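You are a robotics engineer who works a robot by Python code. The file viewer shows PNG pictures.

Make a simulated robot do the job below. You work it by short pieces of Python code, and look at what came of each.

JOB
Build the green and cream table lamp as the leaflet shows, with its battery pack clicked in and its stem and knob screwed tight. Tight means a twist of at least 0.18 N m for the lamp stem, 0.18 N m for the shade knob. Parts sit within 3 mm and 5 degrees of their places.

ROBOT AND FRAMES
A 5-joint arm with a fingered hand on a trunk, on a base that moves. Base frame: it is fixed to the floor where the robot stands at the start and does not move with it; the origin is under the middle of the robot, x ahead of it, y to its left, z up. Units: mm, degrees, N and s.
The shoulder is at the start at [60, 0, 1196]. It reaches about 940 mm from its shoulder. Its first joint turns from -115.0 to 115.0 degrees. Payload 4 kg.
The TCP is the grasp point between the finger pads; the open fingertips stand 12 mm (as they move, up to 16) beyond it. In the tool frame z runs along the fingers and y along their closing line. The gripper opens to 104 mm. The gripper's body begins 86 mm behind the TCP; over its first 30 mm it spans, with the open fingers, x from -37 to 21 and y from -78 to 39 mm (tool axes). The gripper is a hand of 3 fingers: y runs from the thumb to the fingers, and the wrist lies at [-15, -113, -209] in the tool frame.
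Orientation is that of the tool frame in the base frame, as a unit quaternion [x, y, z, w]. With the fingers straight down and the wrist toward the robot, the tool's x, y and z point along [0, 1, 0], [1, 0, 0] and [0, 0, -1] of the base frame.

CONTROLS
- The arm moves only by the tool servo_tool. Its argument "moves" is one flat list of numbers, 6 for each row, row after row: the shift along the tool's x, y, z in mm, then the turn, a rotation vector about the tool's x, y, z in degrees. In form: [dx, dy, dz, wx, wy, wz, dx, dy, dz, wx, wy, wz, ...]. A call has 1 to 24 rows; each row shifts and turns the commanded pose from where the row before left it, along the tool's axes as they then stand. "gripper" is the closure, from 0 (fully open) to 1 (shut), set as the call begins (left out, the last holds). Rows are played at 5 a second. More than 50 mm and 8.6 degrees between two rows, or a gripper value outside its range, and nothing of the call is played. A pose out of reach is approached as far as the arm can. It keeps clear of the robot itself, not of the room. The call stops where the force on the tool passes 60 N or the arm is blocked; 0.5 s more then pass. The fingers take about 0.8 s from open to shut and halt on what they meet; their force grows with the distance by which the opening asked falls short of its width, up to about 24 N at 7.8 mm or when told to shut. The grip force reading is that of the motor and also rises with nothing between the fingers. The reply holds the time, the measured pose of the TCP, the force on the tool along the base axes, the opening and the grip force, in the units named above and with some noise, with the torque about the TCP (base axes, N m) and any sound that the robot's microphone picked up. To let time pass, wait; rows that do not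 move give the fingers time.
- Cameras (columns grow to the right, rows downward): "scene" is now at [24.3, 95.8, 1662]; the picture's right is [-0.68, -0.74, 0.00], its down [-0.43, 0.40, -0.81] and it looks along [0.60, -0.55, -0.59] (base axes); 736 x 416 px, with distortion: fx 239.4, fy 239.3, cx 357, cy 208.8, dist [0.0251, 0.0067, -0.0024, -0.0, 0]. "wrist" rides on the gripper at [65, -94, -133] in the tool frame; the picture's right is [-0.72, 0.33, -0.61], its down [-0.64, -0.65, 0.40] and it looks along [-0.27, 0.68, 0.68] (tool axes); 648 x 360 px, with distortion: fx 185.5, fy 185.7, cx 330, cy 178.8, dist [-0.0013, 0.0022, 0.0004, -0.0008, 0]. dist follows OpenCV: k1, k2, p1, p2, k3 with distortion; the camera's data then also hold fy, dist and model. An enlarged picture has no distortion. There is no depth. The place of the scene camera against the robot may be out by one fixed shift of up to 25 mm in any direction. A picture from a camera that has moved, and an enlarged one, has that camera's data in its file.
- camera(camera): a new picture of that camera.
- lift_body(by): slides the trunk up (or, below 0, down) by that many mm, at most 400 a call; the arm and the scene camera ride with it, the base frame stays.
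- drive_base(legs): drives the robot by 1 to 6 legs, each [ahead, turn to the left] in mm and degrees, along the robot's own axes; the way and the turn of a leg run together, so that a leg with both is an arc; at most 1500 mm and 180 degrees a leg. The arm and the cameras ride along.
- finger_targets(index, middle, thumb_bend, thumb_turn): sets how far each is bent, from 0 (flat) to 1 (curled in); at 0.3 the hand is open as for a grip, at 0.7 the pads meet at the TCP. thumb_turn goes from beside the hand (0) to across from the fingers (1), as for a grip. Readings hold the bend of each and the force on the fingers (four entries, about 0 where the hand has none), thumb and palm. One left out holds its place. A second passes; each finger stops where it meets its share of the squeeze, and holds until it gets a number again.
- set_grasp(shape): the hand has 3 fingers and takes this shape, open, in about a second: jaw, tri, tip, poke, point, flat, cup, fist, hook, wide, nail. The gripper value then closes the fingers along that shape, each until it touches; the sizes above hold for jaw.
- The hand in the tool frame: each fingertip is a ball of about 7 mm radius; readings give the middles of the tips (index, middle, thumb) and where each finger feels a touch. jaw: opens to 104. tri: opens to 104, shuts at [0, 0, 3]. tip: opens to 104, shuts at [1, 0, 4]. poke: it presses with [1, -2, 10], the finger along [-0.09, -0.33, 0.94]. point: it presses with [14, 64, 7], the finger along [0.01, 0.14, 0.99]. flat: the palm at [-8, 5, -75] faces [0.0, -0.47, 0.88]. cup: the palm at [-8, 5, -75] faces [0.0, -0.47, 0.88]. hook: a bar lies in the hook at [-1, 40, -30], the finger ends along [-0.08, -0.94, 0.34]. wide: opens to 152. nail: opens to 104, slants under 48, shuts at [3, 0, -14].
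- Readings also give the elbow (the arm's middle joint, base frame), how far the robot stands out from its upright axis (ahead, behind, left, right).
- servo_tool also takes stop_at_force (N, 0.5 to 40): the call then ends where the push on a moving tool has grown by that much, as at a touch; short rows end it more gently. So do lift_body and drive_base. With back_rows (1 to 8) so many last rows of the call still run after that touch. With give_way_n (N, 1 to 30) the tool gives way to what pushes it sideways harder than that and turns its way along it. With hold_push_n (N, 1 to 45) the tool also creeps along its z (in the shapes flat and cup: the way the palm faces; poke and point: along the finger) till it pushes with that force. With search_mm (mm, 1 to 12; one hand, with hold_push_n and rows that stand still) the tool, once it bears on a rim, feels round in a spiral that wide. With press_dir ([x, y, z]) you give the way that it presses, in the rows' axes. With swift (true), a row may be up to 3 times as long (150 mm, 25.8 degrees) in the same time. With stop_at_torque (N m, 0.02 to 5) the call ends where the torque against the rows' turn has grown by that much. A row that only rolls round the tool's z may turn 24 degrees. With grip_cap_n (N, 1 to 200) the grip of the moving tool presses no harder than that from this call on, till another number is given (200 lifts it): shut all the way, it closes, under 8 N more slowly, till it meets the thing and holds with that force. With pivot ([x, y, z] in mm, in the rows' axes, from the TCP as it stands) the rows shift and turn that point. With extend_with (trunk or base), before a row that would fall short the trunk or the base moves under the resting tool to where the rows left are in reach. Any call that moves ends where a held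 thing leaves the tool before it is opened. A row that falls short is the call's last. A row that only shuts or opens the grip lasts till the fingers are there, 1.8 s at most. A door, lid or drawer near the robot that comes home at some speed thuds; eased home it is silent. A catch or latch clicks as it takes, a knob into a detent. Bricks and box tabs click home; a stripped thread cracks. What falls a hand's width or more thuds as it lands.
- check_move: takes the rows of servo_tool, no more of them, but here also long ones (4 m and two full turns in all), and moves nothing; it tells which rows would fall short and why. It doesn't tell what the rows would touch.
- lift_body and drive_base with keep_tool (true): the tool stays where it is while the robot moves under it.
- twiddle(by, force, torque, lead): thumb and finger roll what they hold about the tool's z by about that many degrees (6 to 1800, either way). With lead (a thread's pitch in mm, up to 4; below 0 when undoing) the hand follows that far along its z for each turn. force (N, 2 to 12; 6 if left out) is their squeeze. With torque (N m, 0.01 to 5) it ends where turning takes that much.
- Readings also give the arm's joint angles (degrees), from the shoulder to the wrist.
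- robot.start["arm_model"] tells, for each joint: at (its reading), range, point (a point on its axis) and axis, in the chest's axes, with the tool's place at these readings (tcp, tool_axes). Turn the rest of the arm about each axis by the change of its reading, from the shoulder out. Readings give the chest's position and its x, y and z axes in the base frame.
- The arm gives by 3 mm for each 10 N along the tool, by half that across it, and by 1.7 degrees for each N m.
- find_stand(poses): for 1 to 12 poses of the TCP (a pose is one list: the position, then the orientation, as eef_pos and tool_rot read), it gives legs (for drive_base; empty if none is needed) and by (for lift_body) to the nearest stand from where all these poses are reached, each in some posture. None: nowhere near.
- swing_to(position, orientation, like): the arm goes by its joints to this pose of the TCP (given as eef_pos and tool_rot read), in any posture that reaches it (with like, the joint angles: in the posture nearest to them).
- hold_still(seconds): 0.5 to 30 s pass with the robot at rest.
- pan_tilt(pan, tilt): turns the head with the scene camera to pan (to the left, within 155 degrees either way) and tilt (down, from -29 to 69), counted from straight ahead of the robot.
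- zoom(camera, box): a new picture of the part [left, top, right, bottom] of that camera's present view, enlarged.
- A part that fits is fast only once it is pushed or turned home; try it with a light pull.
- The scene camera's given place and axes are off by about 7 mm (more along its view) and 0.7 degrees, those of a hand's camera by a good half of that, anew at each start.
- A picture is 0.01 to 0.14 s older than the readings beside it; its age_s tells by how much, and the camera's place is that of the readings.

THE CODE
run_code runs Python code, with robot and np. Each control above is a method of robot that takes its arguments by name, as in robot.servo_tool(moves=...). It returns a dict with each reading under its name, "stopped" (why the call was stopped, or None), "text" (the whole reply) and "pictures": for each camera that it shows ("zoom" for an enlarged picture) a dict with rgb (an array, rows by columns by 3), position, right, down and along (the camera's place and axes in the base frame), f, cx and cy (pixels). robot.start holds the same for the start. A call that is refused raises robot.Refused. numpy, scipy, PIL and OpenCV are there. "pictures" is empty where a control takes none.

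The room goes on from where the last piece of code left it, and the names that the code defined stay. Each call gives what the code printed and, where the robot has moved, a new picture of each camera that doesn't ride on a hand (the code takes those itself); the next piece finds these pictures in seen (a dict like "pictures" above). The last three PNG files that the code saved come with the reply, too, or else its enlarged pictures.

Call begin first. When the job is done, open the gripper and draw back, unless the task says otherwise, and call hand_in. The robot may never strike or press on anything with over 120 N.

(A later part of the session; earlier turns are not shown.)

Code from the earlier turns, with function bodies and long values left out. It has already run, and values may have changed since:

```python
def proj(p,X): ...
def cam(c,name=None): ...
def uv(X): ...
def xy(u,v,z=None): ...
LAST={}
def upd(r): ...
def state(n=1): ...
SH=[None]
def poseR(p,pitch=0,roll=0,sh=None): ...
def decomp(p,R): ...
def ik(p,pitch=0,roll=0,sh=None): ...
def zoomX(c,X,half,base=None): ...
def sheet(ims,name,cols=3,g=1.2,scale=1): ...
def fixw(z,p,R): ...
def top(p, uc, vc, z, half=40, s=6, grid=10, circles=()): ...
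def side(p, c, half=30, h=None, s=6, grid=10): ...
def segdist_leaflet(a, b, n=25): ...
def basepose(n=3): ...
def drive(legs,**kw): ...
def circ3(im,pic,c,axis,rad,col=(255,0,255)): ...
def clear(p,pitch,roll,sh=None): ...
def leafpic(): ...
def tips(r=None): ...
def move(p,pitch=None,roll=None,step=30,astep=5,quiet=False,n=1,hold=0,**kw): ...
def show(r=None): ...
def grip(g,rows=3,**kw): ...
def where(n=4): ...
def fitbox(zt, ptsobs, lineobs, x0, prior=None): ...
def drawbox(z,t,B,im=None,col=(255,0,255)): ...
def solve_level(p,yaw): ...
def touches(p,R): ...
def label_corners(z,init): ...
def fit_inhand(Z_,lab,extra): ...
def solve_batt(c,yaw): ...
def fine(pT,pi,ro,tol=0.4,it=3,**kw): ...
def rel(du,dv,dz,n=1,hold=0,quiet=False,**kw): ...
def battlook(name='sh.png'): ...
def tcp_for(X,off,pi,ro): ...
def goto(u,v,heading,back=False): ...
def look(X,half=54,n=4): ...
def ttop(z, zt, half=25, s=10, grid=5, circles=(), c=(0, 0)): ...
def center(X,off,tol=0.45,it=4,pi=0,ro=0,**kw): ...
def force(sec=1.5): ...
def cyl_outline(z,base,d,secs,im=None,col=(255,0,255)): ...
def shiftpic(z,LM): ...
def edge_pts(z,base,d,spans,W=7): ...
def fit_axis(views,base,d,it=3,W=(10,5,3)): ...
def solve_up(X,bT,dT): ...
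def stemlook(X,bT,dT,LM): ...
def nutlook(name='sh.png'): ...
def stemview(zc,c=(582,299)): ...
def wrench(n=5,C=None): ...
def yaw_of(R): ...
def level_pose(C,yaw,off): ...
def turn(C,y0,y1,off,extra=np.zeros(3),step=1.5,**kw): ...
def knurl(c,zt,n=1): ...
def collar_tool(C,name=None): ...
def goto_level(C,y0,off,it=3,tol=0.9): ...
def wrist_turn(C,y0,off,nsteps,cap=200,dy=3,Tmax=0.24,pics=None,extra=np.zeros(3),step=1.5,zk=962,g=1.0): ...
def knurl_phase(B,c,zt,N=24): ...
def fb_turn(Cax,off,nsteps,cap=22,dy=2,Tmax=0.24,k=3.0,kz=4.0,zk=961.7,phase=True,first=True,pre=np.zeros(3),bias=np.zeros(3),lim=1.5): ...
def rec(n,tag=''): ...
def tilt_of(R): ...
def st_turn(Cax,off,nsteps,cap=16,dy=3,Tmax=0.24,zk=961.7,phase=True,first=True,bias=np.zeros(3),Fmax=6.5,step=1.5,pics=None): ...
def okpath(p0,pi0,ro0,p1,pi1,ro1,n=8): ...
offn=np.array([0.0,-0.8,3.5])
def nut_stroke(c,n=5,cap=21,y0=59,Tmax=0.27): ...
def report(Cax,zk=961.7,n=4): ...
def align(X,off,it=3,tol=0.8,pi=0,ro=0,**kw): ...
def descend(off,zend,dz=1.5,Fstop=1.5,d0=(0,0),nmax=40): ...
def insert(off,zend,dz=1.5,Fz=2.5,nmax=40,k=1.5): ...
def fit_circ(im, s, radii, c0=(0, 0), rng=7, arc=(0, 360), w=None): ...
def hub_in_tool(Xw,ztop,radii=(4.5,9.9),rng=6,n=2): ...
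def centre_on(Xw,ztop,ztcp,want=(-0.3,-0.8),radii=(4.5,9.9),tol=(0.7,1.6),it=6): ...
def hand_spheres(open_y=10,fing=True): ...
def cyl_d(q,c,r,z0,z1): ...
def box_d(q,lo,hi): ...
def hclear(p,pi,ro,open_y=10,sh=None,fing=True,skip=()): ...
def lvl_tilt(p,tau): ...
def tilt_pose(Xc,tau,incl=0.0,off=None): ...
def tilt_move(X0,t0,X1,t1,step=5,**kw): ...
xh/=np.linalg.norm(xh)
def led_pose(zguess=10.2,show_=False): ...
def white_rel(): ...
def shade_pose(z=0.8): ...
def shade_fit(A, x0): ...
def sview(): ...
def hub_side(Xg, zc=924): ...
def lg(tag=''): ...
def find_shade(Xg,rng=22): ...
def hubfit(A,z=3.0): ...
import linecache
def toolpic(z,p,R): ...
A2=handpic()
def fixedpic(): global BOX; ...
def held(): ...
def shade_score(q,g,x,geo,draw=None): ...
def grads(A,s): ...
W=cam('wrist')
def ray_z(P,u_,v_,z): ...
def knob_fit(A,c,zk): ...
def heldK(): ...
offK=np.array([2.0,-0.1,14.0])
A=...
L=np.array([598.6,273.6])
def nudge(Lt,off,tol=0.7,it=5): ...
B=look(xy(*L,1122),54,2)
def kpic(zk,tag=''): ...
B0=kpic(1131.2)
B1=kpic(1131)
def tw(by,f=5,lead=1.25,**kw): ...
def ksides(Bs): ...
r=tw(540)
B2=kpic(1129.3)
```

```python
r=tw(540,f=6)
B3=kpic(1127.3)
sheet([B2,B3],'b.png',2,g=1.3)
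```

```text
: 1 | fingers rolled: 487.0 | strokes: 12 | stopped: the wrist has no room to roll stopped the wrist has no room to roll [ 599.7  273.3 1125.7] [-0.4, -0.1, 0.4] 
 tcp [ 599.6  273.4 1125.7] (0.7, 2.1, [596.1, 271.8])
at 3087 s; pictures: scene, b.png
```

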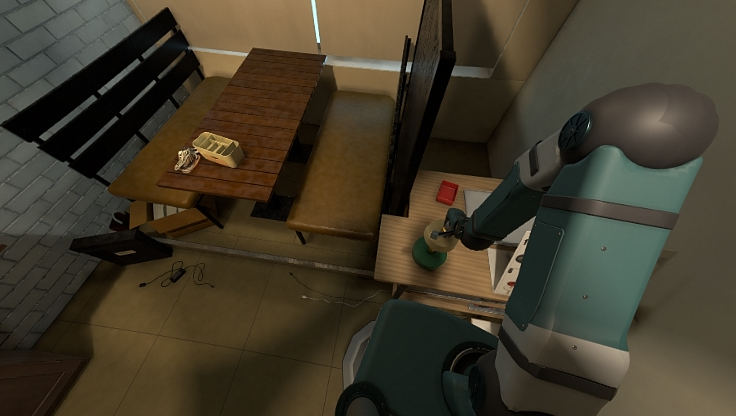

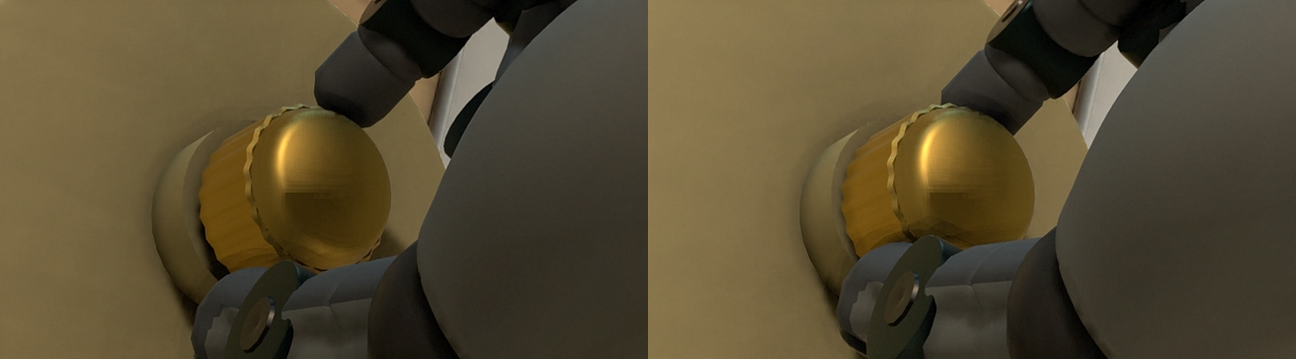

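```python
show(LAST); print(LAST['fingertips'])
grip(0.55,rows=3)
r=rel(0,0,30,n=5,stop_at_force=3)
r=move(xy(720,350,1160),0,0,step=15,quiet=True)
r=move(xy(735,375,1040),0,0,step=15,stop_at_force=5)
W=cam('wrist'); A=look(xy(*L,1115),54,3); A2=look(xy(*L,1060),150,1)
sheet([W,A,A2],'b.png',3,g=1.3)
sheet([side(A,xy(*L,1117),25,22,9,5)],'a.png',1,g=1.3)
```

```text
t=3086.5 stop=None uvz=[ 599.5  273.5 1125.7] az/p/r=[48.3 -0.   0.4] F=[0.0, 0.5, -0.3] T=[-0.02, -0.01, 0.0] w=20.3 g=7.4 ff=[7.4, 0.0, 0.0, 0.0, 7.1, 0.0] {'mean force': [-0.54, 0.01, 0.31], 'touch': [[-0.5, 11.6, 3.8], None, [0.2, -15.3, 2.5]], 'stops so far': 1}
[[0.0, 17.4, 3.8], [-8.6, -2.1, -59.0], [0.2, -20.0, 2.4]]
t=3088.1 stop=None uvz=[ 599.8  273.3 1125.7] az/p/r=[48.3 -0.   0.3] F=[0.0, -0.5, -0.7] T=[0.01, 0.01, -0.02] w=46.0 g=0.1 ff=[0.0, 0.1, 0.1, 0.1, 0.1, 0.0] {'mean force': [-0.27, -0.01, 0.01], 'stops so far': 1}
t=3090.2 stop=None uvz=[ 600.3  273.5 1157.4] az/p/r=[48.2 -0.   0.3] F=[0.2, 0.6, 0.3] T=[0.0, -0.01, -0.01] w=46.0 g=0.1 ff=[0.0, 0.0, 0.0, 0.1, 0.0, 0.0] {'stops so far': 1}
t=3099.0 stop=None uvz=[ 735.   375.5 1039.6] az/p/r=[35.   0.2 -0.1] F=[0.6, -0.5, 0.4] T=[0.02, -0.02, -0.01] w=46.0 g=0.1 ff=[0.0, 0.0, 0.1, 0.0, 0.0, 0.0] {'stops so far': 1}
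Traceback (most recent call last):
  File "code233", line 6, in <module>
    W=cam('wrist'); A=look(xy(*L,1115),54,3); A2=look(xy(*L,1060),150,1)
                      ~~~~^^^^^^^^^^^^^^^^^^
  File "code57", line 3, in look
    p,R=state(n); z=zoomX('wrist',X,half); z=fixw(z,p,R); z['pR']=(p,R); return z
                                             ~~~~^^^^^^^
  File "code22", line 6, in fixw
    M=R@CR; z['position']=p+R@CP; z['right'],z['down'],z['along']=M[:,0],M[:,1],M[:,2]; return z
            ~^^^^^^^^^^^^
TypeError: 'NoneType' object does not support item assignment
at 3101 s; pictures: scene
```

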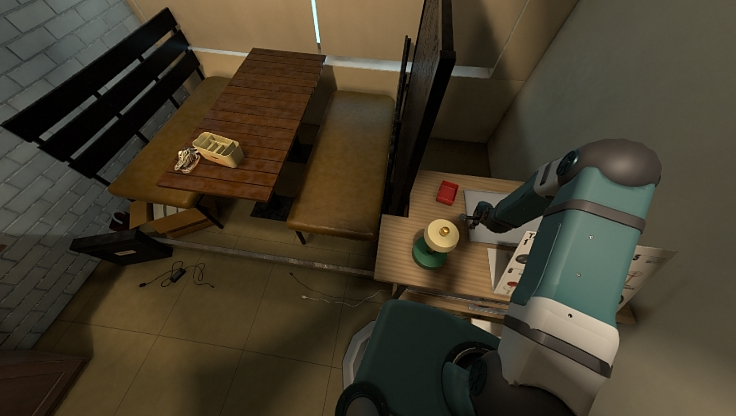

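```python
r=move(xy(745,380,1165),0,0,step=15,stop_at_force=5)
print(clear(xy(735,215,1050),0,0),ik(xy(735,215,1050))['q'],ik(xy(735,215,1165))['q'])
r=move(xy(735,215,1165),0,0,step=20,quiet=True)
r=move(xy(735,215,1050),0,0,step=15,stop_at_force=5)
W=cam('wrist'); print(uv(np.array(W['position'])))
A=look(xy(*L,1115),54,3); A2=look(xy(*L,1060),150,1)
sheet([W,A,A2],'b.png',3,g=1.3)
sheet([side(A,xy(*L,1117),25,22,9,5)],'a.png',1,g=1.3)
```

```text
t=3106.5 stop=None uvz=[ 744.2  379.5 1164.7] az/p/r=[34.2  0.2 -0. ] F=[-0.2, -0.4, -0.1] T=[-0.02, -0.02, -0.05] w=46.0 g=0.0 ff=[0.0, 0.1, 0.0, 0.0, 0.0, 0.0] {'stops so far': 1}
101.48462450856422 [ 57.5 132.8 -47.3] [ 33.7 142.6 -33.3]
t=3115.2 stop=None uvz=[ 731.7  216.4 1050.4] az/p/r=[28.1  0.   0.4] F=[-0.6, 0.2, -1.0] T=[0.0, -0.03, 0.02] w=46.0 g=0.0 ff=[0.0, 0.0, 0.0, 0.0, 0.0, 0.0] {'stops so far': 1}
[ 633.9  159.1 1182.8]
Traceback (most recent call last):
  File "code234", line 6, in <module>
    A=look(xy(*L,1115),54,3); A2=look(xy(*L,1060),150,1)
  File "code57", line 3, in look
    p,R=state(n); z=zoomX('wrist',X,half); z=fixw(z,p,R); z['pR']=(p,R); return z
                                             ~~~~^^^^^^^
  File "code22", line 6, in fixw
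    M=R@CR; z['position']=p+R@CP; z['right'],z['down'],z['along']=M[:,0],M[:,1],M[:,2]; return z
            ~^^^^^^^^^^^^
TypeError: 'NoneType' object does not support item assignment
at 3117 s; pictures: scene
```

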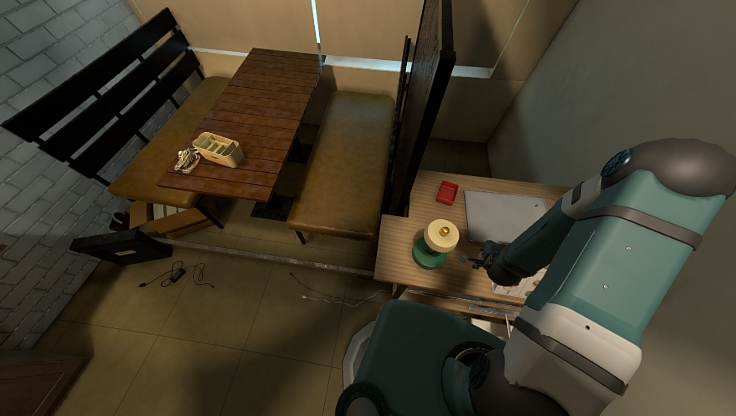

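```python
def wview(P,pi=0,ro=0,X=None):
    X=xy(*L,1115) if X is None else X
    p=xy(*P); R=poseR(p,pi,ro); q=fixw(dict(W),p,R); c=np.array(q['position']); d=X-c
    return np.round(proj(q,X)[0]),round(float(np.degrees(np.arctan2(-d[2],np.hypot(d[0],d[1]))))),round(float(np.linalg.norm(d))),uv(c)
for P,pi in [((735,215,1050),0),((735,215,1080),0),((735,215,1100),0),((700,190,1080),0),((700,190,1080),10),((690,170,1080),15),((690,170,1060),20)]:
    s=ik(xy(*P),pi,0); print(P,pi,wview(P,pi),s['q'].round(),s['ok'])
sheet([W],'b.png',1,g=1.3)
```

```text
(735, 215, 1050) 0 (array([164.,  -5.]), 30, 138, array([ 636.2,  159.9, 1183.6])) [ 58. 133. -47.] True
(735, 215, 1080) 0 (array([164.,  53.]), 39, 155, array([ 636.2,  159.9, 1213.6])) [ 52. 136. -45.] True
(735, 215, 1100) 0 (array([163.,  81.]), 45, 169, array([ 636.2,  159.9, 1233.6])) [ 48. 138. -42.] True
(700, 190, 1080) 0 (array([249.,  67.]), 34, 175, array([ 604.5,  129.3, 1213.6])) [ 52. 142. -51.] True
(700, 190, 1080) 10 (array([250.,  73.]), 26, 183, array([ 596.2,  109.2, 1195.4])) [ 59. 144. -69.] True
(690, 170, 1080) 15 (array([265.,  76.]), 20, 207, array([ 582.9,   79.8, 1185. ])) [ 65. 147. -83.] True
(690, 170, 1060) 20 (array([275.,  62.]), 11, 206, array([ 579.5,   71.8, 1153.8])) [ 73. 143. -93.] True
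at 3117 s; pictures: b.png
```

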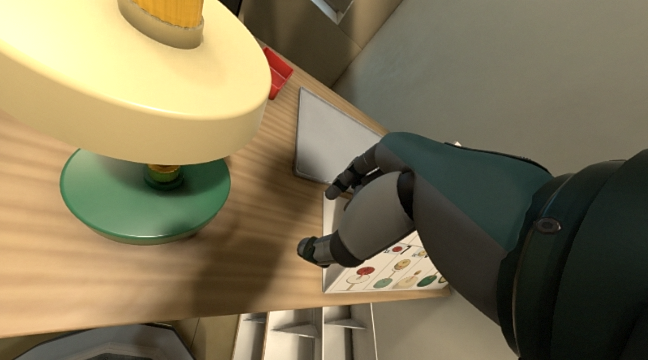

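```python
r=move(xy(705,180,1060),17,0,step=10,astep=4,stop_at_force=5)
W=cam('wrist'); print(uv(np.array(W['position'])))
A=look(xy(*L,1115),54,3); A2=look(xy(*L,1060),200,1)
sheet([W,A,A2],'b.png',3,g=1.3)
sheet([side(A,xy(*L,1117),25,22,9,5)],'a.png',1,g=1.3)
```

```text
t=3119.6 stop=None uvz=[ 707.6  178.7 1060.4] az/p/r=[28.9 16.7  0.1] F=[0.1, 0.1, -0.2] T=[0.02, 0.03, -0.02] w=46.0 g=0.1 ff=[0.0, 0.0, 0.1, 0.0, 0.0, 0.0] {'stops so far': 1}
[ 595.8   87.7 1159.6]
at 3122 s; pictures: scene, b.png, a.png
```

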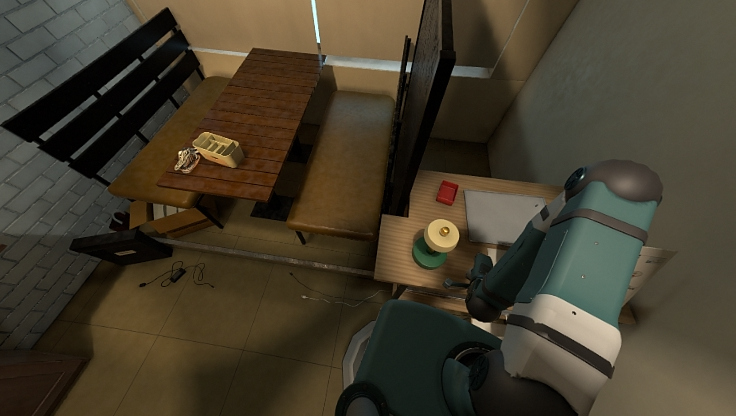

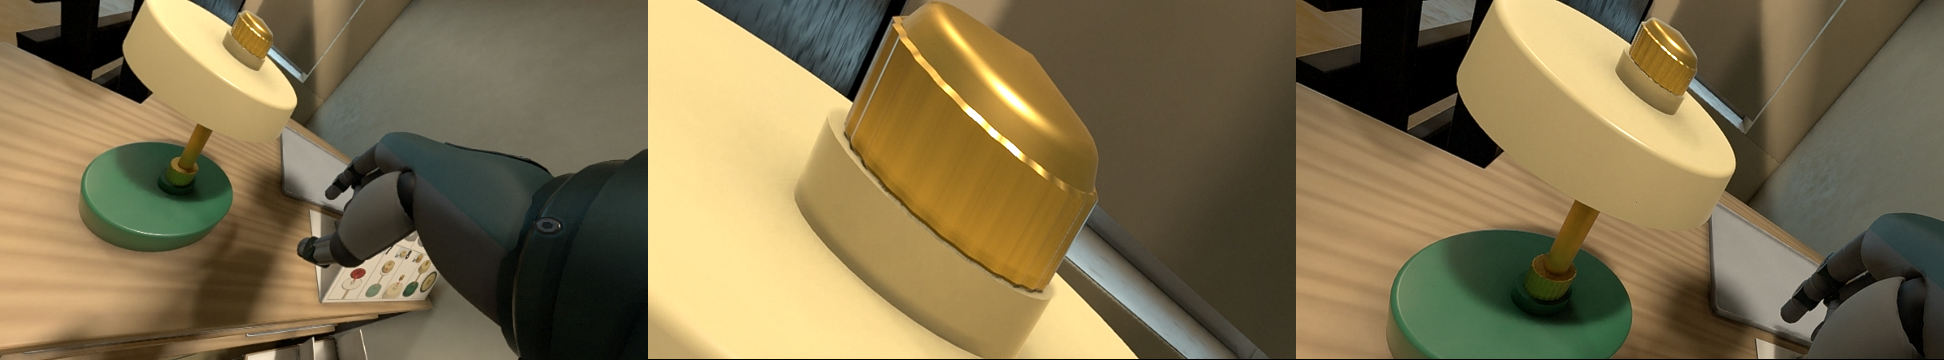

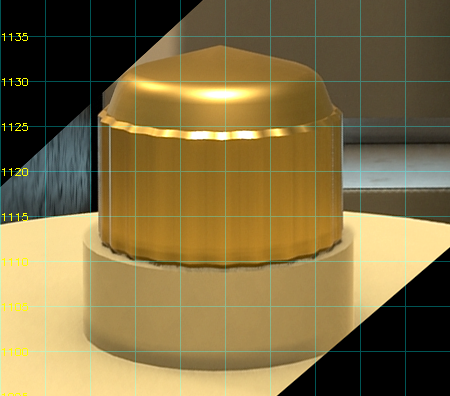

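```python
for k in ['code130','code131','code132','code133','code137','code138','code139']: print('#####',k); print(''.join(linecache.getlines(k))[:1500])
print(offn,xh,uv(xh),uv(SH[0]))
Ck=xy(*L,1122)
for y in range(60,115,5):
    p,R=level_pose(Ck,y,offn); _,pi_,ro_=decomp(p,R); s=ik(p,pi_,ro_); print(y,round(pi_,1),round(ro_,1),np.round(tilt_of(R),1),s['q'].round(),s['ok'],None if clear(p,pi_,ro_) is None else round(clear(p,pi_,ro_)))
```

```text
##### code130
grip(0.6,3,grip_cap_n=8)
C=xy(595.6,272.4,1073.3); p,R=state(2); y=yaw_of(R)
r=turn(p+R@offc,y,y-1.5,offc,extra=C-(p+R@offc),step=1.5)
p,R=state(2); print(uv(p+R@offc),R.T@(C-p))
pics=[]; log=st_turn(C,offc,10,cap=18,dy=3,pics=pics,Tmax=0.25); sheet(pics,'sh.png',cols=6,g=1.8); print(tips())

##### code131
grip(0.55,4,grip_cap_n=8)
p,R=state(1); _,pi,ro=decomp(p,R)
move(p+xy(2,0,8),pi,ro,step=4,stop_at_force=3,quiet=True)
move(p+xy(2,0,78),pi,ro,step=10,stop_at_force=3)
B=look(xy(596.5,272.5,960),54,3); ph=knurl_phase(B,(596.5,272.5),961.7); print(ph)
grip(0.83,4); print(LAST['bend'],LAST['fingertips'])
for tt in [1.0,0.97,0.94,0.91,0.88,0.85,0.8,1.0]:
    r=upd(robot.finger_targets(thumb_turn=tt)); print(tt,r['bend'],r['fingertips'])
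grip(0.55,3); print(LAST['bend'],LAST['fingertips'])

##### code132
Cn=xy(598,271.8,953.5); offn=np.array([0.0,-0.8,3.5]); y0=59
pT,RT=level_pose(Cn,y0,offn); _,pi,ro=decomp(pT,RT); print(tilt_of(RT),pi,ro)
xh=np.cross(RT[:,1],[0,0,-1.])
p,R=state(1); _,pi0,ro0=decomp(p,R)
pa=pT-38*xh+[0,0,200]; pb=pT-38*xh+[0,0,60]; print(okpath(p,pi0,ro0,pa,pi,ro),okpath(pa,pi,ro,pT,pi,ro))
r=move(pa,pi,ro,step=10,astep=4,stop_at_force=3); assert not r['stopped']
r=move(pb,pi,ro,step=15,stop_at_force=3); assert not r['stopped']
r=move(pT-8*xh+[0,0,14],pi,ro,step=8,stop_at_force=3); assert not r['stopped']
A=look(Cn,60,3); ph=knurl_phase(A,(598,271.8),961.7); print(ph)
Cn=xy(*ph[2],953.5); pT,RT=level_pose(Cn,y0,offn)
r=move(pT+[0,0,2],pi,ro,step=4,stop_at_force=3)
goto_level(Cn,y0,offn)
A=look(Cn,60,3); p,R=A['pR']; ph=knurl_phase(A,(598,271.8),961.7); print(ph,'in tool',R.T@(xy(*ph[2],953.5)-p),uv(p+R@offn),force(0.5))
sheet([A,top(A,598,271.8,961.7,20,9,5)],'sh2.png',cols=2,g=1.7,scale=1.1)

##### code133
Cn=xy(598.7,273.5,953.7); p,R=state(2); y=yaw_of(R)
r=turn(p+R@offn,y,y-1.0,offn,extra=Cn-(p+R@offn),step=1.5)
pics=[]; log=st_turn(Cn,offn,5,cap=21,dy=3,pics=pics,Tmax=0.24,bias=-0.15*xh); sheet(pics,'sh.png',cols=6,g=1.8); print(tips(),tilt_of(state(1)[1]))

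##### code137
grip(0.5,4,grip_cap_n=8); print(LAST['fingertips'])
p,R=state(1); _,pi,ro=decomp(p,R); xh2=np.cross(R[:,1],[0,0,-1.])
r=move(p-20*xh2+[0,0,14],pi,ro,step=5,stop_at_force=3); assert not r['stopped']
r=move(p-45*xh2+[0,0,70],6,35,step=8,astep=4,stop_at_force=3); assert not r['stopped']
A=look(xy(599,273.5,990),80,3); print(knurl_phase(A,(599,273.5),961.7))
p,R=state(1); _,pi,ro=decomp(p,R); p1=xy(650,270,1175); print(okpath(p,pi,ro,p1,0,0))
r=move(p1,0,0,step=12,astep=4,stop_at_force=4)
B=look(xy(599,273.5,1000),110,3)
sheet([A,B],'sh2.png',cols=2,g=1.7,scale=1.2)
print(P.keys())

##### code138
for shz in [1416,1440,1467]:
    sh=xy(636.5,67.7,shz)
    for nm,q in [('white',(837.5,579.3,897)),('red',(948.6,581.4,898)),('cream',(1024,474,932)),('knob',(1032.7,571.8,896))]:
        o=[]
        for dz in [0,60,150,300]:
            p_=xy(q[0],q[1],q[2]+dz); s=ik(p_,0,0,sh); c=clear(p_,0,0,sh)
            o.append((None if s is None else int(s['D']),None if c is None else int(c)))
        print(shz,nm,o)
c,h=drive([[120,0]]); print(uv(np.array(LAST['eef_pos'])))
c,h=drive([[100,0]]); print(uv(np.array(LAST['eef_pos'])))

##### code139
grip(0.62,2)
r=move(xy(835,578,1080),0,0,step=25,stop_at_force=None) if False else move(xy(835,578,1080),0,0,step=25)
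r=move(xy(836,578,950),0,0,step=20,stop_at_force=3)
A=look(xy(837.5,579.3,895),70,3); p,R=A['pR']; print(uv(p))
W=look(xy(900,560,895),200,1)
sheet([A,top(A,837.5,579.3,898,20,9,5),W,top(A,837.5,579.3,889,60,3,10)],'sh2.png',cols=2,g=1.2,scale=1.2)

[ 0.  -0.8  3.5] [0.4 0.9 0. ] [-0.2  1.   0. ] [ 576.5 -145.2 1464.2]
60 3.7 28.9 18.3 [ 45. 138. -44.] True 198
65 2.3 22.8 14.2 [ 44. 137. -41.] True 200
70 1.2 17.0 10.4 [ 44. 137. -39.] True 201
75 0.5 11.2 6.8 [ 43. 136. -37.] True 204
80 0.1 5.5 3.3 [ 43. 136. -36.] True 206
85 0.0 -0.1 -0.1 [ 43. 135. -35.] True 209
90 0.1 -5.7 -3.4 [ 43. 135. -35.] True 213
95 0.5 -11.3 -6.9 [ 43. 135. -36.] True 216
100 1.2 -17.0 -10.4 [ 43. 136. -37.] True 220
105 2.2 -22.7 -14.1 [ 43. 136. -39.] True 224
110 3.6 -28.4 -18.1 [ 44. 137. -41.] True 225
at 3122 s; pictures: none, as the robot has not moved
```

```python
r=move(xy(735,215,1100),0,0,step=10,astep=4,stop_at_force=5,quiet=True)
r=move(xy(725,235,1175),0,0,step=15,quiet=True)
r=upd(robot.set_grasp(shape='jaw')); grip(0.52,4,grip_cap_n=8); print(LAST['fingertips'])
y0=95; Ck=xy(*L,1121.5); pT,RT=level_pose(Ck,y0,offn); _,pi_,ro_=decomp(pT,RT)
r=move(pT+[0,0,48],pi_,ro_,step=15,astep=4)
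r=move(pT+[0,0,20],pi_,ro_,step=6,stop_at_force=3)
A=look(xy(*L,1122),54,3); print(knurl_phase(A,tuple(L),1126.3))
sheet([top(A,*L,1126.3,20,9,5,circles=[(*L,13.3)]),top(A,*L,1112.5,20,9,5,circles=[(*L,13.3),(*L,15)]),A],'b.png',3,g=1.3)
```

```text
t=3130.0 stop=None uvz=[ 725.   235.2 1176.9] az/p/r=[30.   0.   0.2] F=[1.1, -0.7, -0.3] T=[0.01, 0.04, 0.0] w=50.0 g=0.0 ff=[0.0, 0.0, 0.0, 0.0, 0.1, 0.1] {'mean force': [0.07, -0.17, 0.16], 'stops so far': 1}
[[5.8, 32.7, 4.2], [-10.9, 32.2, 4.3], [-0.3, -33.3, 2.8]]
t=3132.7 stop=None uvz=[ 598.6  272.6 1172.2] az/p/r=[ 49.5   0.4 -11.5] F=[0.5, 0.2, 0.7] T=[-0.02, 0.01, -0.02] w=50.0 g=0.1 ff=[0.0, 0.1, 0.0, 0.0, 0.0, 0.1] {'stops so far': 1}
t=3134.7 stop=None uvz=[ 598.7  275.2 1146.4] az/p/r=[ 49.4   0.5 -11.3] F=[0.5, -0.9, -0.6] T=[0.0, 0.0, 0.01] w=50.0 g=0.1 ff=[0.0, 0.1, 0.0, 0.1, 0.1, 0.0] {'stops so far': 1}
(6.1, 0.2, [599.4, 272.7])
at 3136 s; pictures: scene, b.png
```

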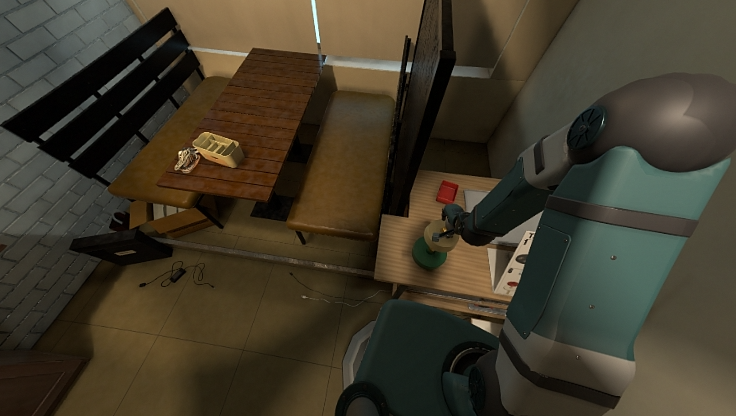

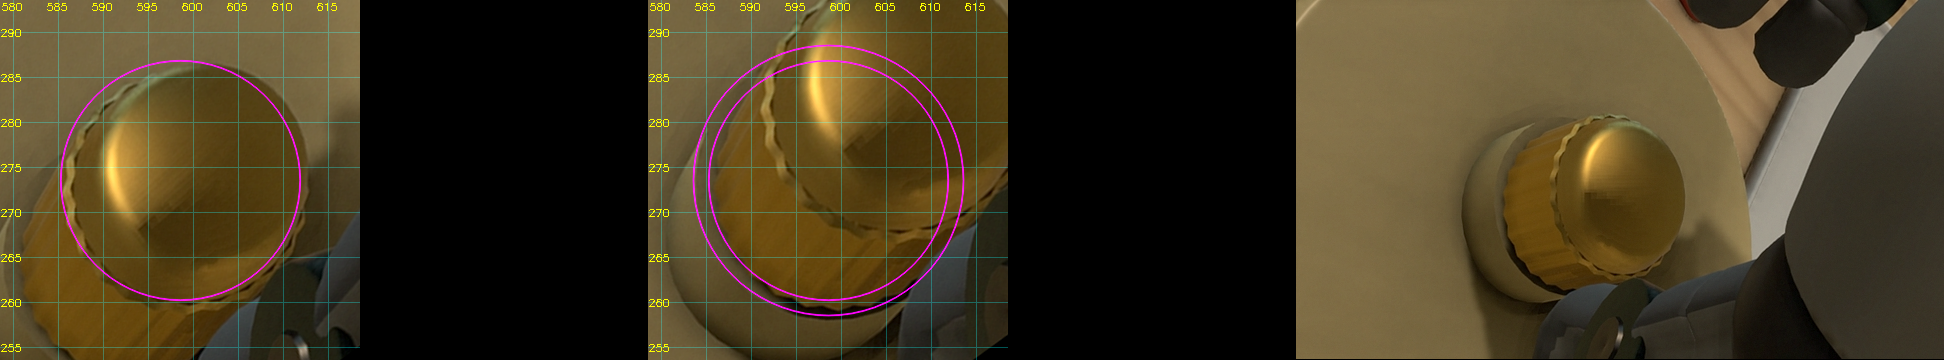

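```python
L=np.array([599.0,273.1]); Ck=xy(*L,1121.5)
pT,RT=level_pose(Ck,y0,offn); _,pi_,ro_=decomp(pT,RT)
r=move(pT+[0,0,2],pi_,ro_,step=4,stop_at_force=3)
goto_level(Ck,y0,offn)
A=look(xy(*L,1122),54,3); p,R=A['pR']; ph=knurl_phase(A,tuple(L),1126.3); print(ph,R.T@(Ck-p),force(0.5))
y=yaw_of(R); r=turn(p+R@offn,y,y-1.0,offn,extra=Ck-(p+R@offn),step=1.5)
p,R=state(2); print(R.T@(Ck-p),uv(p+R@offn),yaw_of(R))
sheet([top(A,*L,1126.3,20,9,5,circles=[(*L,13.3)]),A],'b.png',2,g=1.3)
```

```text
t=3138.2 stop=None uvz=[ 597.9  274.5 1126.1] az/p/r=[ 49.5   0.5 -11.4] F=[0.3, 0.0, 1.4] T=[0.02, 0.0, -0.02] w=50.0 g=0.1 ff=[0.0, 0.0, 0.0, 0.1, 0.0, 0.0] {'stops so far': 1}
pinch at [ 598.7  273.  1121.5] 95.1 None
(1.2, 0.6, [597.9, 274.0]) [-0.3 -0.7  3.6] [-0.1  0.2 -0.1]
[-0.9 -0.7  3.4] [ 598.1  272.9 1121.3] 94.26463780626703
at 3146 s; pictures: scene, b.png
```

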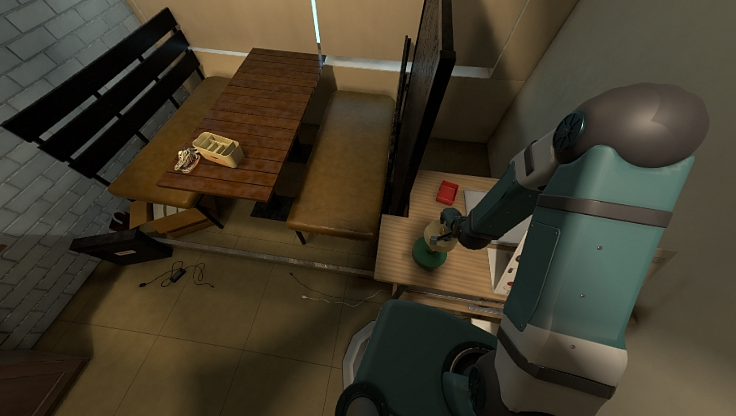

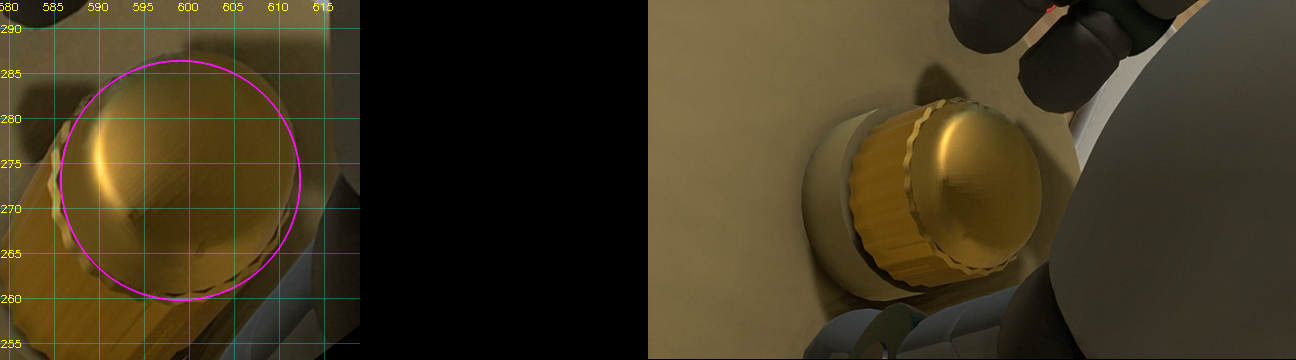

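```python
L=np.array([598.1,273.5]); Ck=xy(*L,1121.5)
def kreport(n=3,pics=None):
    F,T,p,R=wrench(n,Ck); B=fixw(zoomX('wrist',xy(*L,1124),54),p,R); ph=knurl_phase(B,tuple(L),1126.3)
    print('yaw %.1f'%yaw_of(R),'F',F.round(1).tolist(),'Ftool',(R.T@xy(*F)).round(1).tolist(),'T',np.round(T,2).tolist(),'Tz %.3f'%T[2],uv(p+R@offn),LAST['finger forces'],LAST.get('touch'),ph,LAST.get('heard',''))
    if pics is not None: pics.append(top(B,*L,1126.3,17,9,0))
    return F,T,p,R
pics=[]
r=upd(robot.servo_tool(moves=[0.]*6*10,gripper=1.0,grip_cap_n=8)); F,T,p,R=kreport(pics=pics)
if np.linalg.norm(F[:2])<3:
    r=upd(robot.servo_tool(moves=[0.]*6*8,gripper=1.0,grip_cap_n=21)); F,T,p,R=kreport(pics=pics)
print(LAST['fingertips'])
sheet(pics,'b.png',2,g=1.3)
```

```text
yaw 94.3 F [-0.8, 0.3, 0.1] Ftool [0.8, 0.3, -0.1] T [0.01, 0.0, 0.02] Tz 0.016 [ 597.7  272.7 1120.6] [6.5, 1.7, 0.0, 0.0, 8.3, 0.1] [[4.5, 10.5, 4.5], [-9.2, 8.8, 3.2], [1.1, -14.7, 2.8]] (0.6, 1.9, [596.3, 271.7]) 
yaw 94.3 F [-2.9, -0.8, 0.3] Ftool [2.9, -0.6, -0.6] T [0.01, 0.01, 0.07] Tz 0.068 [ 597.4  272.8 1120.5] [15.4, 5.6, 0.0, 0.1, 20.1, 0.1] [[3.4, 9.7, 4.7], [-8.7, 9.2, 2.6], [0.2, -15.2, 2.6]] (0.9, 1.4, [596.0, 271.8]) 
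[[6.3, 13.3, 3.7], [-11.7, 14.2, 3.0], [0.6, -20.4, 3.1]]
at 3155 s; pictures: scene, b.png
```

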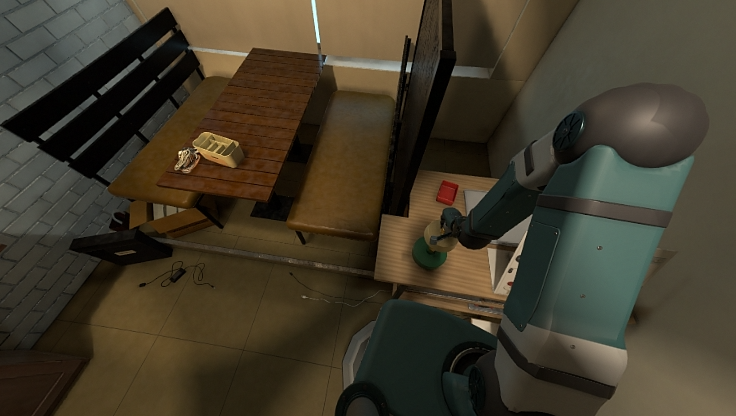

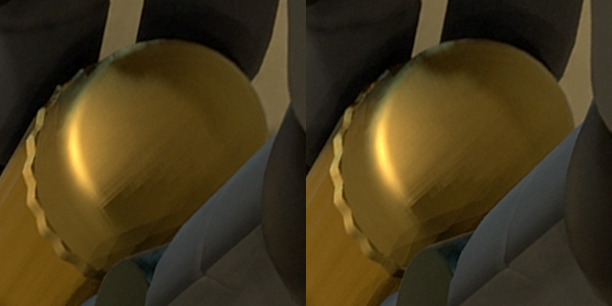

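```python
def kstroke(nsteps,dy=3,Tmax=0.225,Fmax=4.8,Fx0=3.0,gain=0.25,pics=None):
    F,T,p,R=wrench(2,Ck); y=yaw_of(R); Cc=p+R@offn; log=[]
    for i in range(nsteps):
        xh=np.cross(R[:,1],[0,0,-1.]); Fw=xy(*F); fx=Fw@xh; yh=np.cross([0,0,-1.],xh); fy=Fw@yh
        b=xh*gain*(max(fx-Fx0,0)+min(fx+1,0))+yh*gain*np.sign(fy)*max(abs(fy)-1.5,0)+np.array([0,0,gain*np.sign(F[2])*max(abs(F[2])-2,0)])
        r=turn(Cc,y,y-dy,offn,extra=b,step=1.5); Cc=Cc+b; y-=dy; print(r['stopped'],r.get('heard',''),end=' ')
        F,T,p,R=kreport(3,pics); log.append((y,T[2]))
        if r['stopped'] or T[2]>Tmax or np.linalg.norm(F[:2])>Fmax or abs(F[2])>10: break
        if LAST['fingertips'][0][1]<LAST['fingertips'][1][1]-6: print('slipping out'); break
    return log
pics=[]; log=kstroke(5,pics=pics); sheet(pics,'b.png',5,g=1.3)
```

```text
None  yaw 91.5 F [-3.2, -1.6, 0.0] Ftool [3.2, -1.5, -0.2] T [0.03, -0.0, 0.16] Tz 0.155 [ 597.4  272.7 1120.5] [16.2, 6.5, 0.0, 0.1, 22.1, 0.1] [[4.6, 10.2, 5.1], [-8.9, 8.4, 3.2], [-0.1, -15.2, 3.0]] (-0.4, 1.3, [596.2, 272.1]) 
None  yaw 88.4 F [-5.0, -0.5, 0.1] Ftool [5.0, -0.7, -0.3] T [0.03, -0.01, 0.08] Tz 0.080 [ 599.   273.4 1121.2] [13.3, 7.4, 0.0, 0.0, 19.3, 0.0] [[4.7, 9.9, 4.7], [-9.2, 9.4, 3.5], [2.7, -14.0, 2.4]] (0.3, 1.3, [599.3, 273.1])
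at 3160 s; pictures: scene, b.png
```

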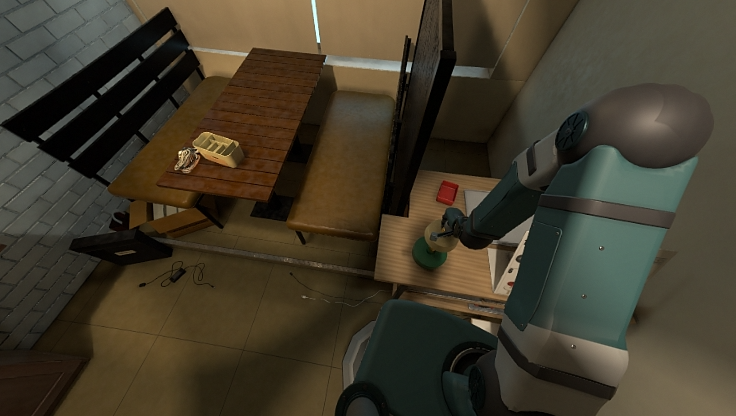

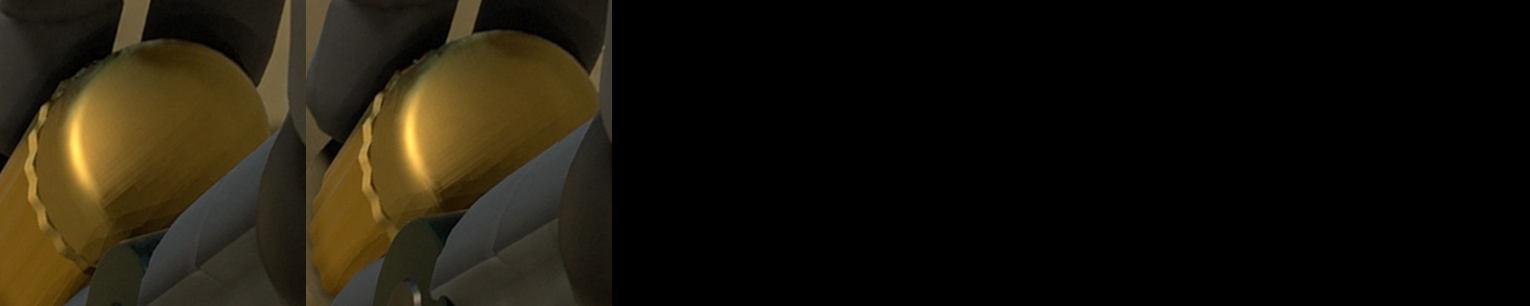

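```python
p,R=state(1); y=yaw_of(R)
r=turn(p+R@offn,y,y+0.5,offn,extra=xy(-2,0,0),step=0.25); kreport(2)
r=upd(robot.servo_tool(moves=[0.]*6*6,gripper=1.0,grip_cap_n=10)); kreport(2)
r=upd(robot.servo_tool(moves=[0.]*6*6,gripper=1.0,grip_cap_n=4)); kreport(2)
grip(0.55,4,grip_cap_n=8)
r=rel(0,0,35,n=5,stop_at_force=3)
r=upd(robot.set_grasp(shape='tri')); grip(0.54,4,grip_cap_n=8); print(LAST['fingertips'])
A=look(xy(*L,1122),54,3); print(knurl_phase(A,tuple(L),1126.3))
sheet([top(A,*L,1126.3,20,9,5,circles=[(*L,13.3)]),A],'b.png',2,g=1.3)
```

```text
yaw 88.7 F [-5.5, -0.6, 0.1] Ftool [5.4, -0.7, -0.3] T [0.04, -0.02, -0.06] Tz -0.062 [ 598.1  273.1 1120.4] [12.3, 9.6, 0.0, 0.0, 22.4, 0.0] [[3.0, 8.9, 4.1], [-9.3, 9.5, 3.3], [0.5, -13.7, 2.9]] (2.1, 1.9, [599.2, 272.2]) 
yaw 88.7 F [-5.7, -0.6, 0.8] Ftool [5.6, -0.7, -1.0] T [0.01, -0.02, -0.08] Tz -0.081 [ 597.2  273.3 1121.6] [5.2, 4.9, 0.1, 0.1, 14.3, 0.0] [[3.4, 7.8, 3.2], [-9.8, 10.1, 3.0], [-2.5, -14.7, 3.3]] (3.1, 1.9, [599.4, 272.6]) 
yaw 88.7 F [-4.9, -0.8, -0.0] Ftool [4.8, -0.9, -0.2] T [0.02, -0.0, -0.01] Tz -0.007 [ 596.9  273.1 1121.2] [3.5, 2.2, 0.0, 0.0, 7.7, 0.0] [[3.3, 9.1, 5.0], [-8.4, 9.9, 3.5], [-1.8, -15.2, 2.5]] (2.9, 1.1, [598.0, 272.7]) 
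t=3170.0 stop=None uvz=[ 597.   275.1 1124.2] az/p/r=[48.9 -0.2 -4.1] F=[0.1, -1.0, -0.3] T=[0.01, -0.01, 0.01] w=47.2 g=0.1 ff=[0.0, 0.0, 0.0, 0.0, 0.0, 0.0] {'mean force': [-0.9, 0.54, 0.05], 'stops so far': 1}
t=3172.3 stop=None uvz=[ 595.7  275.  1158.8] az/p/r=[49.1 -0.2 -3.9] F=[-0.1, -0.3, 0.2] T=[-0.02, 0.0, 0.0] w=47.2 g=0.1 ff=[0.0, 0.0, 0.0, 0.0, 0.0, 0.0] {'stops so far': 1}
t=3175.2 stop=None uvz=[ 595.7  275.2 1158.8] az/p/r=[49.1 -0.2 -3.9] F=[0.5, -0.2, 0.0] T=[0.0, 0.0, 0.01] w=47.9 g=0.1 ff=[0.1, 0.0, 0.1, 0.1, 0.1, 0.0] {'mean force': [0.15, -0.24, -0.1], 'stops so far': 1}
[[9.2, 30.3, 4.4], [-9.1, 30.6, 3.9], [0.4, -32.6, 2.7]]
(4.0, 1.7, [597.0, 272.6])
at 3177 s; pictures: scene, b.png
```

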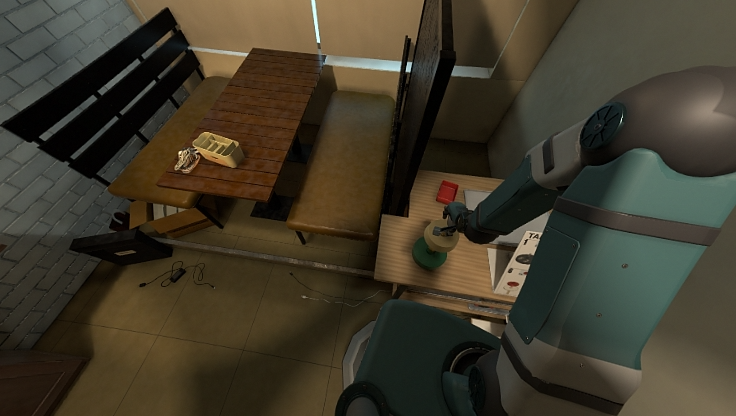

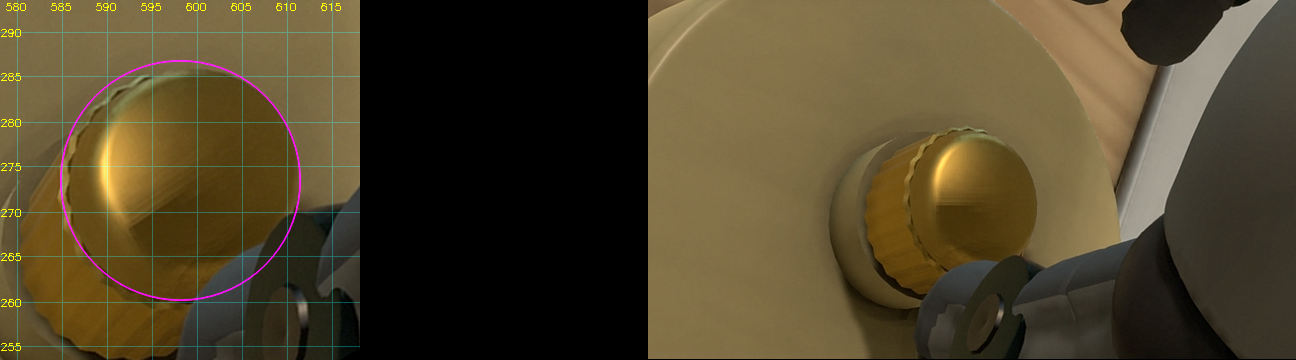

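```python
offn=np.array([2.0,-0.6,3.5]); L=np.array([598.2,273.2]); Ck=xy(*L,1121.5); y0=93
pT,RT=level_pose(Ck,y0,offn); _,pi_,ro_=decomp(pT,RT)
r=move(pT+[0,0,20],pi_,ro_,step=6,astep=3,quiet=True)
r=move(pT+[0,0,2],pi_,ro_,step=4,stop_at_force=3)
goto_level(Ck,y0,offn)
A=look(xy(*L,1122),54,3); p,R=A['pR']; ph=knurl_phase(A,tuple(L),1126.3); print(ph,R.T@(Ck-p),force(0.5))
y=yaw_of(R); r=turn(p+R@offn,y,y-1.0,offn,extra=Ck-(p+R@offn),step=1.5)
p,R=state(2); print(R.T@(Ck-p),uv(p+R@offn),yaw_of(R))
pics=[top(A,*L,1126.3,17,9,5,circles=[(*L,13.3)])]
r=upd(robot.servo_tool(moves=[0.]*6*10,gripper=1.0,grip_cap_n=8)); F,T,p,R=kreport(pics=pics)
sheet(pics,'b.png',3,g=1.3)
```

```text
t=3180.2 stop=None uvz=[ 602.8  273.  1127. ] az/p/r=[48.6  0.3 -9.6] F=[0.7, 0.8, -0.1] T=[0.01, 0.0, 0.0] w=48.1 g=0.0 ff=[0.1, 0.1, 0.1, 0.0, 0.0, 0.1] {'stops so far': 1}
pinch at [ 599.5  273.7 1120.3] 92.9 None
(1.7, 0.3, [599.4, 273.3]) [ 3.2 -1.   2.2] [ 0.1 -0.3 -0.1]
[ 2.  -0.1  3.1] [ 598.3  272.7 1121.1] 91.93608636443015
yaw 91.9 F [0.6, -1.6, -0.0] Ftool [-0.5, -1.6, 0.1] T [0.0, 0.01, 0.04] Tz 0.041 [ 598.1  272.2 1120.9] [3.3, 3.4, 0.0, 0.0, 7.9, 0.0] [[4.4, 11.5, 3.8], [-6.7, 10.4, 2.5], [0.4, -15.4, 3.1]] (2.0, 1.7, [597.2, 271.8])
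at 3197 s; pictures: scene, b.png
```

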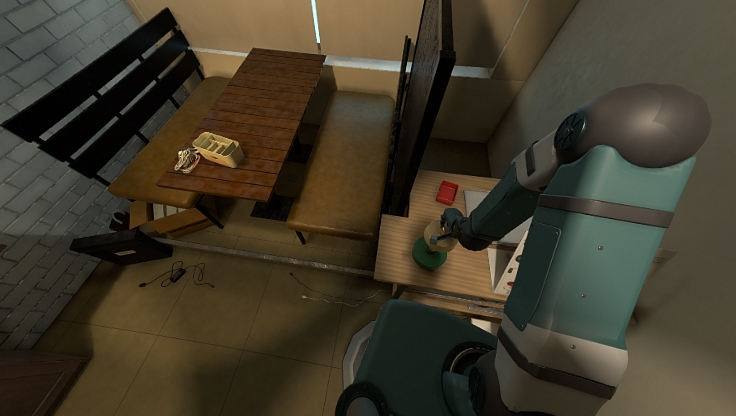

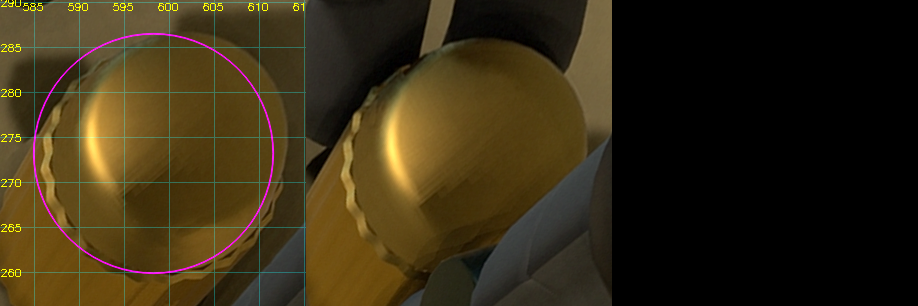

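```python
pics=[]
r=upd(robot.servo_tool(moves=[0.]*6*8,gripper=1.0,grip_cap_n=21)); F,T,p,R=kreport(pics=pics)
if np.linalg.norm(F[:2])<4:
    log=kstroke(6,dy=2,Fx0=1.5,pics=pics)
sheet(pics,'b.png',6,g=1.3)
```

```text
yaw 92.2 F [1.3, -1.0, 0.1] Ftool [-1.2, -1.1, 0.0] T [-0.0, -0.0, 0.06] Tz 0.059 [ 598.   272.4 1121. ] [9.5, 10.6, 0.0, 0.1, 19.7, 0.0] [[5.7, 9.9, 3.9], [-7.0, 9.7, 3.6], [0.4, -15.0, 2.7]] (3.1, 2.0, [598.0, 271.6]) 
None  yaw 90.1 F [-1.9, -1.1, 0.4] Ftool [1.9, -1.1, -0.5] T [0.02, 0.01, 0.11] Tz 0.108 [ 598.4  272.6 1121.1] [10.5, 10.2, 0.1, 0.0, 19.8, 0.0] [[6.6, 10.3, 3.3], [-6.8, 10.7, 3.6], [0.7, -15.3, 3.2]] (2.5, 1.5, [598.1, 271.8]) 
None  yaw 88.0 F [-3.5, -1.3, 0.4] Ftool [3.4, -1.4, -0.5] T [-0.0, -0.02, 0.08] Tz 0.081 [ 598.2  272.6 1121.1] [10.4, 10.8, 0.0, 0.1, 19.5, 0.1] [[6.0, 10.3, 4.1], [-7.1, 9.7, 3.6], [-0.5, -15.0, 3.5]] (2.2, 1.8, [598.1, 271.8]) 
None  yaw 85.8 F [-2.0, -0.7, 0.6] Ftool [1.9, -0.8, -0.7] T [0.03, -0.02, 0.08] Tz 0.075 [ 597.8  272.7 1121.2] [8.9, 12.1, 0.0, 0.0, 19.4, 0.0] [[5.9, 10.1, 4.1], [-6.7, 10.1, 4.8], [-0.8, -14.2, 3.1]] (-6.0, 1.5, [596.9, 272.2]) 
None  yaw 83.9 F [-2.1, -0.2, 0.2] Ftool [2.1, -0.4, -0.2] T [0.01, -0.06, 0.1] Tz 0.100 [ 597.4  273.  1121.3] [8.4, 12.2, 0.0, 0.1, 18.5, 0.1] [[6.1, 9.7, 3.7], [-5.9, 9.9, 3.0], [-1.2, -14.7, 3.5]] (1.9, 1.5, [597.8, 272.2]) 
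None  yaw 82.2 F [-2.9, 0.9, 2.1] Ftool [3.0, 0.5, -2.0] T [0.04, -0.06, 0.09] Tz 0.091 [ 597.4  273.  1122.1] [9.3, 12.7, 0.1, 0.0, 18.7, 0.0] [[5.7, 10.3, 4.0], [-8.2, 11.3, 3.7], [0.3, -14.0, 3.8]] (0.9, 1.5, [598.3, 273.2]) 
None  yaw 80.2 F [-3.2, 0.8, -0.0] Ftool [3.3, 0.2, 0.2] T [0.03, -0.05, 0.11] Tz 0.108 [ 597.1  273.2 1122.1] [9.3, 12.7, 0.0, 0.0, 18.8, 0.0] [[6.4, 10.6, 4.0], [-8.2, 11.3, 2.7], [-0.2, -13.9, 2.9]] (0.5, 2.0, [599.1, 273.0])
at 3215 s; pictures: scene, b.png
```

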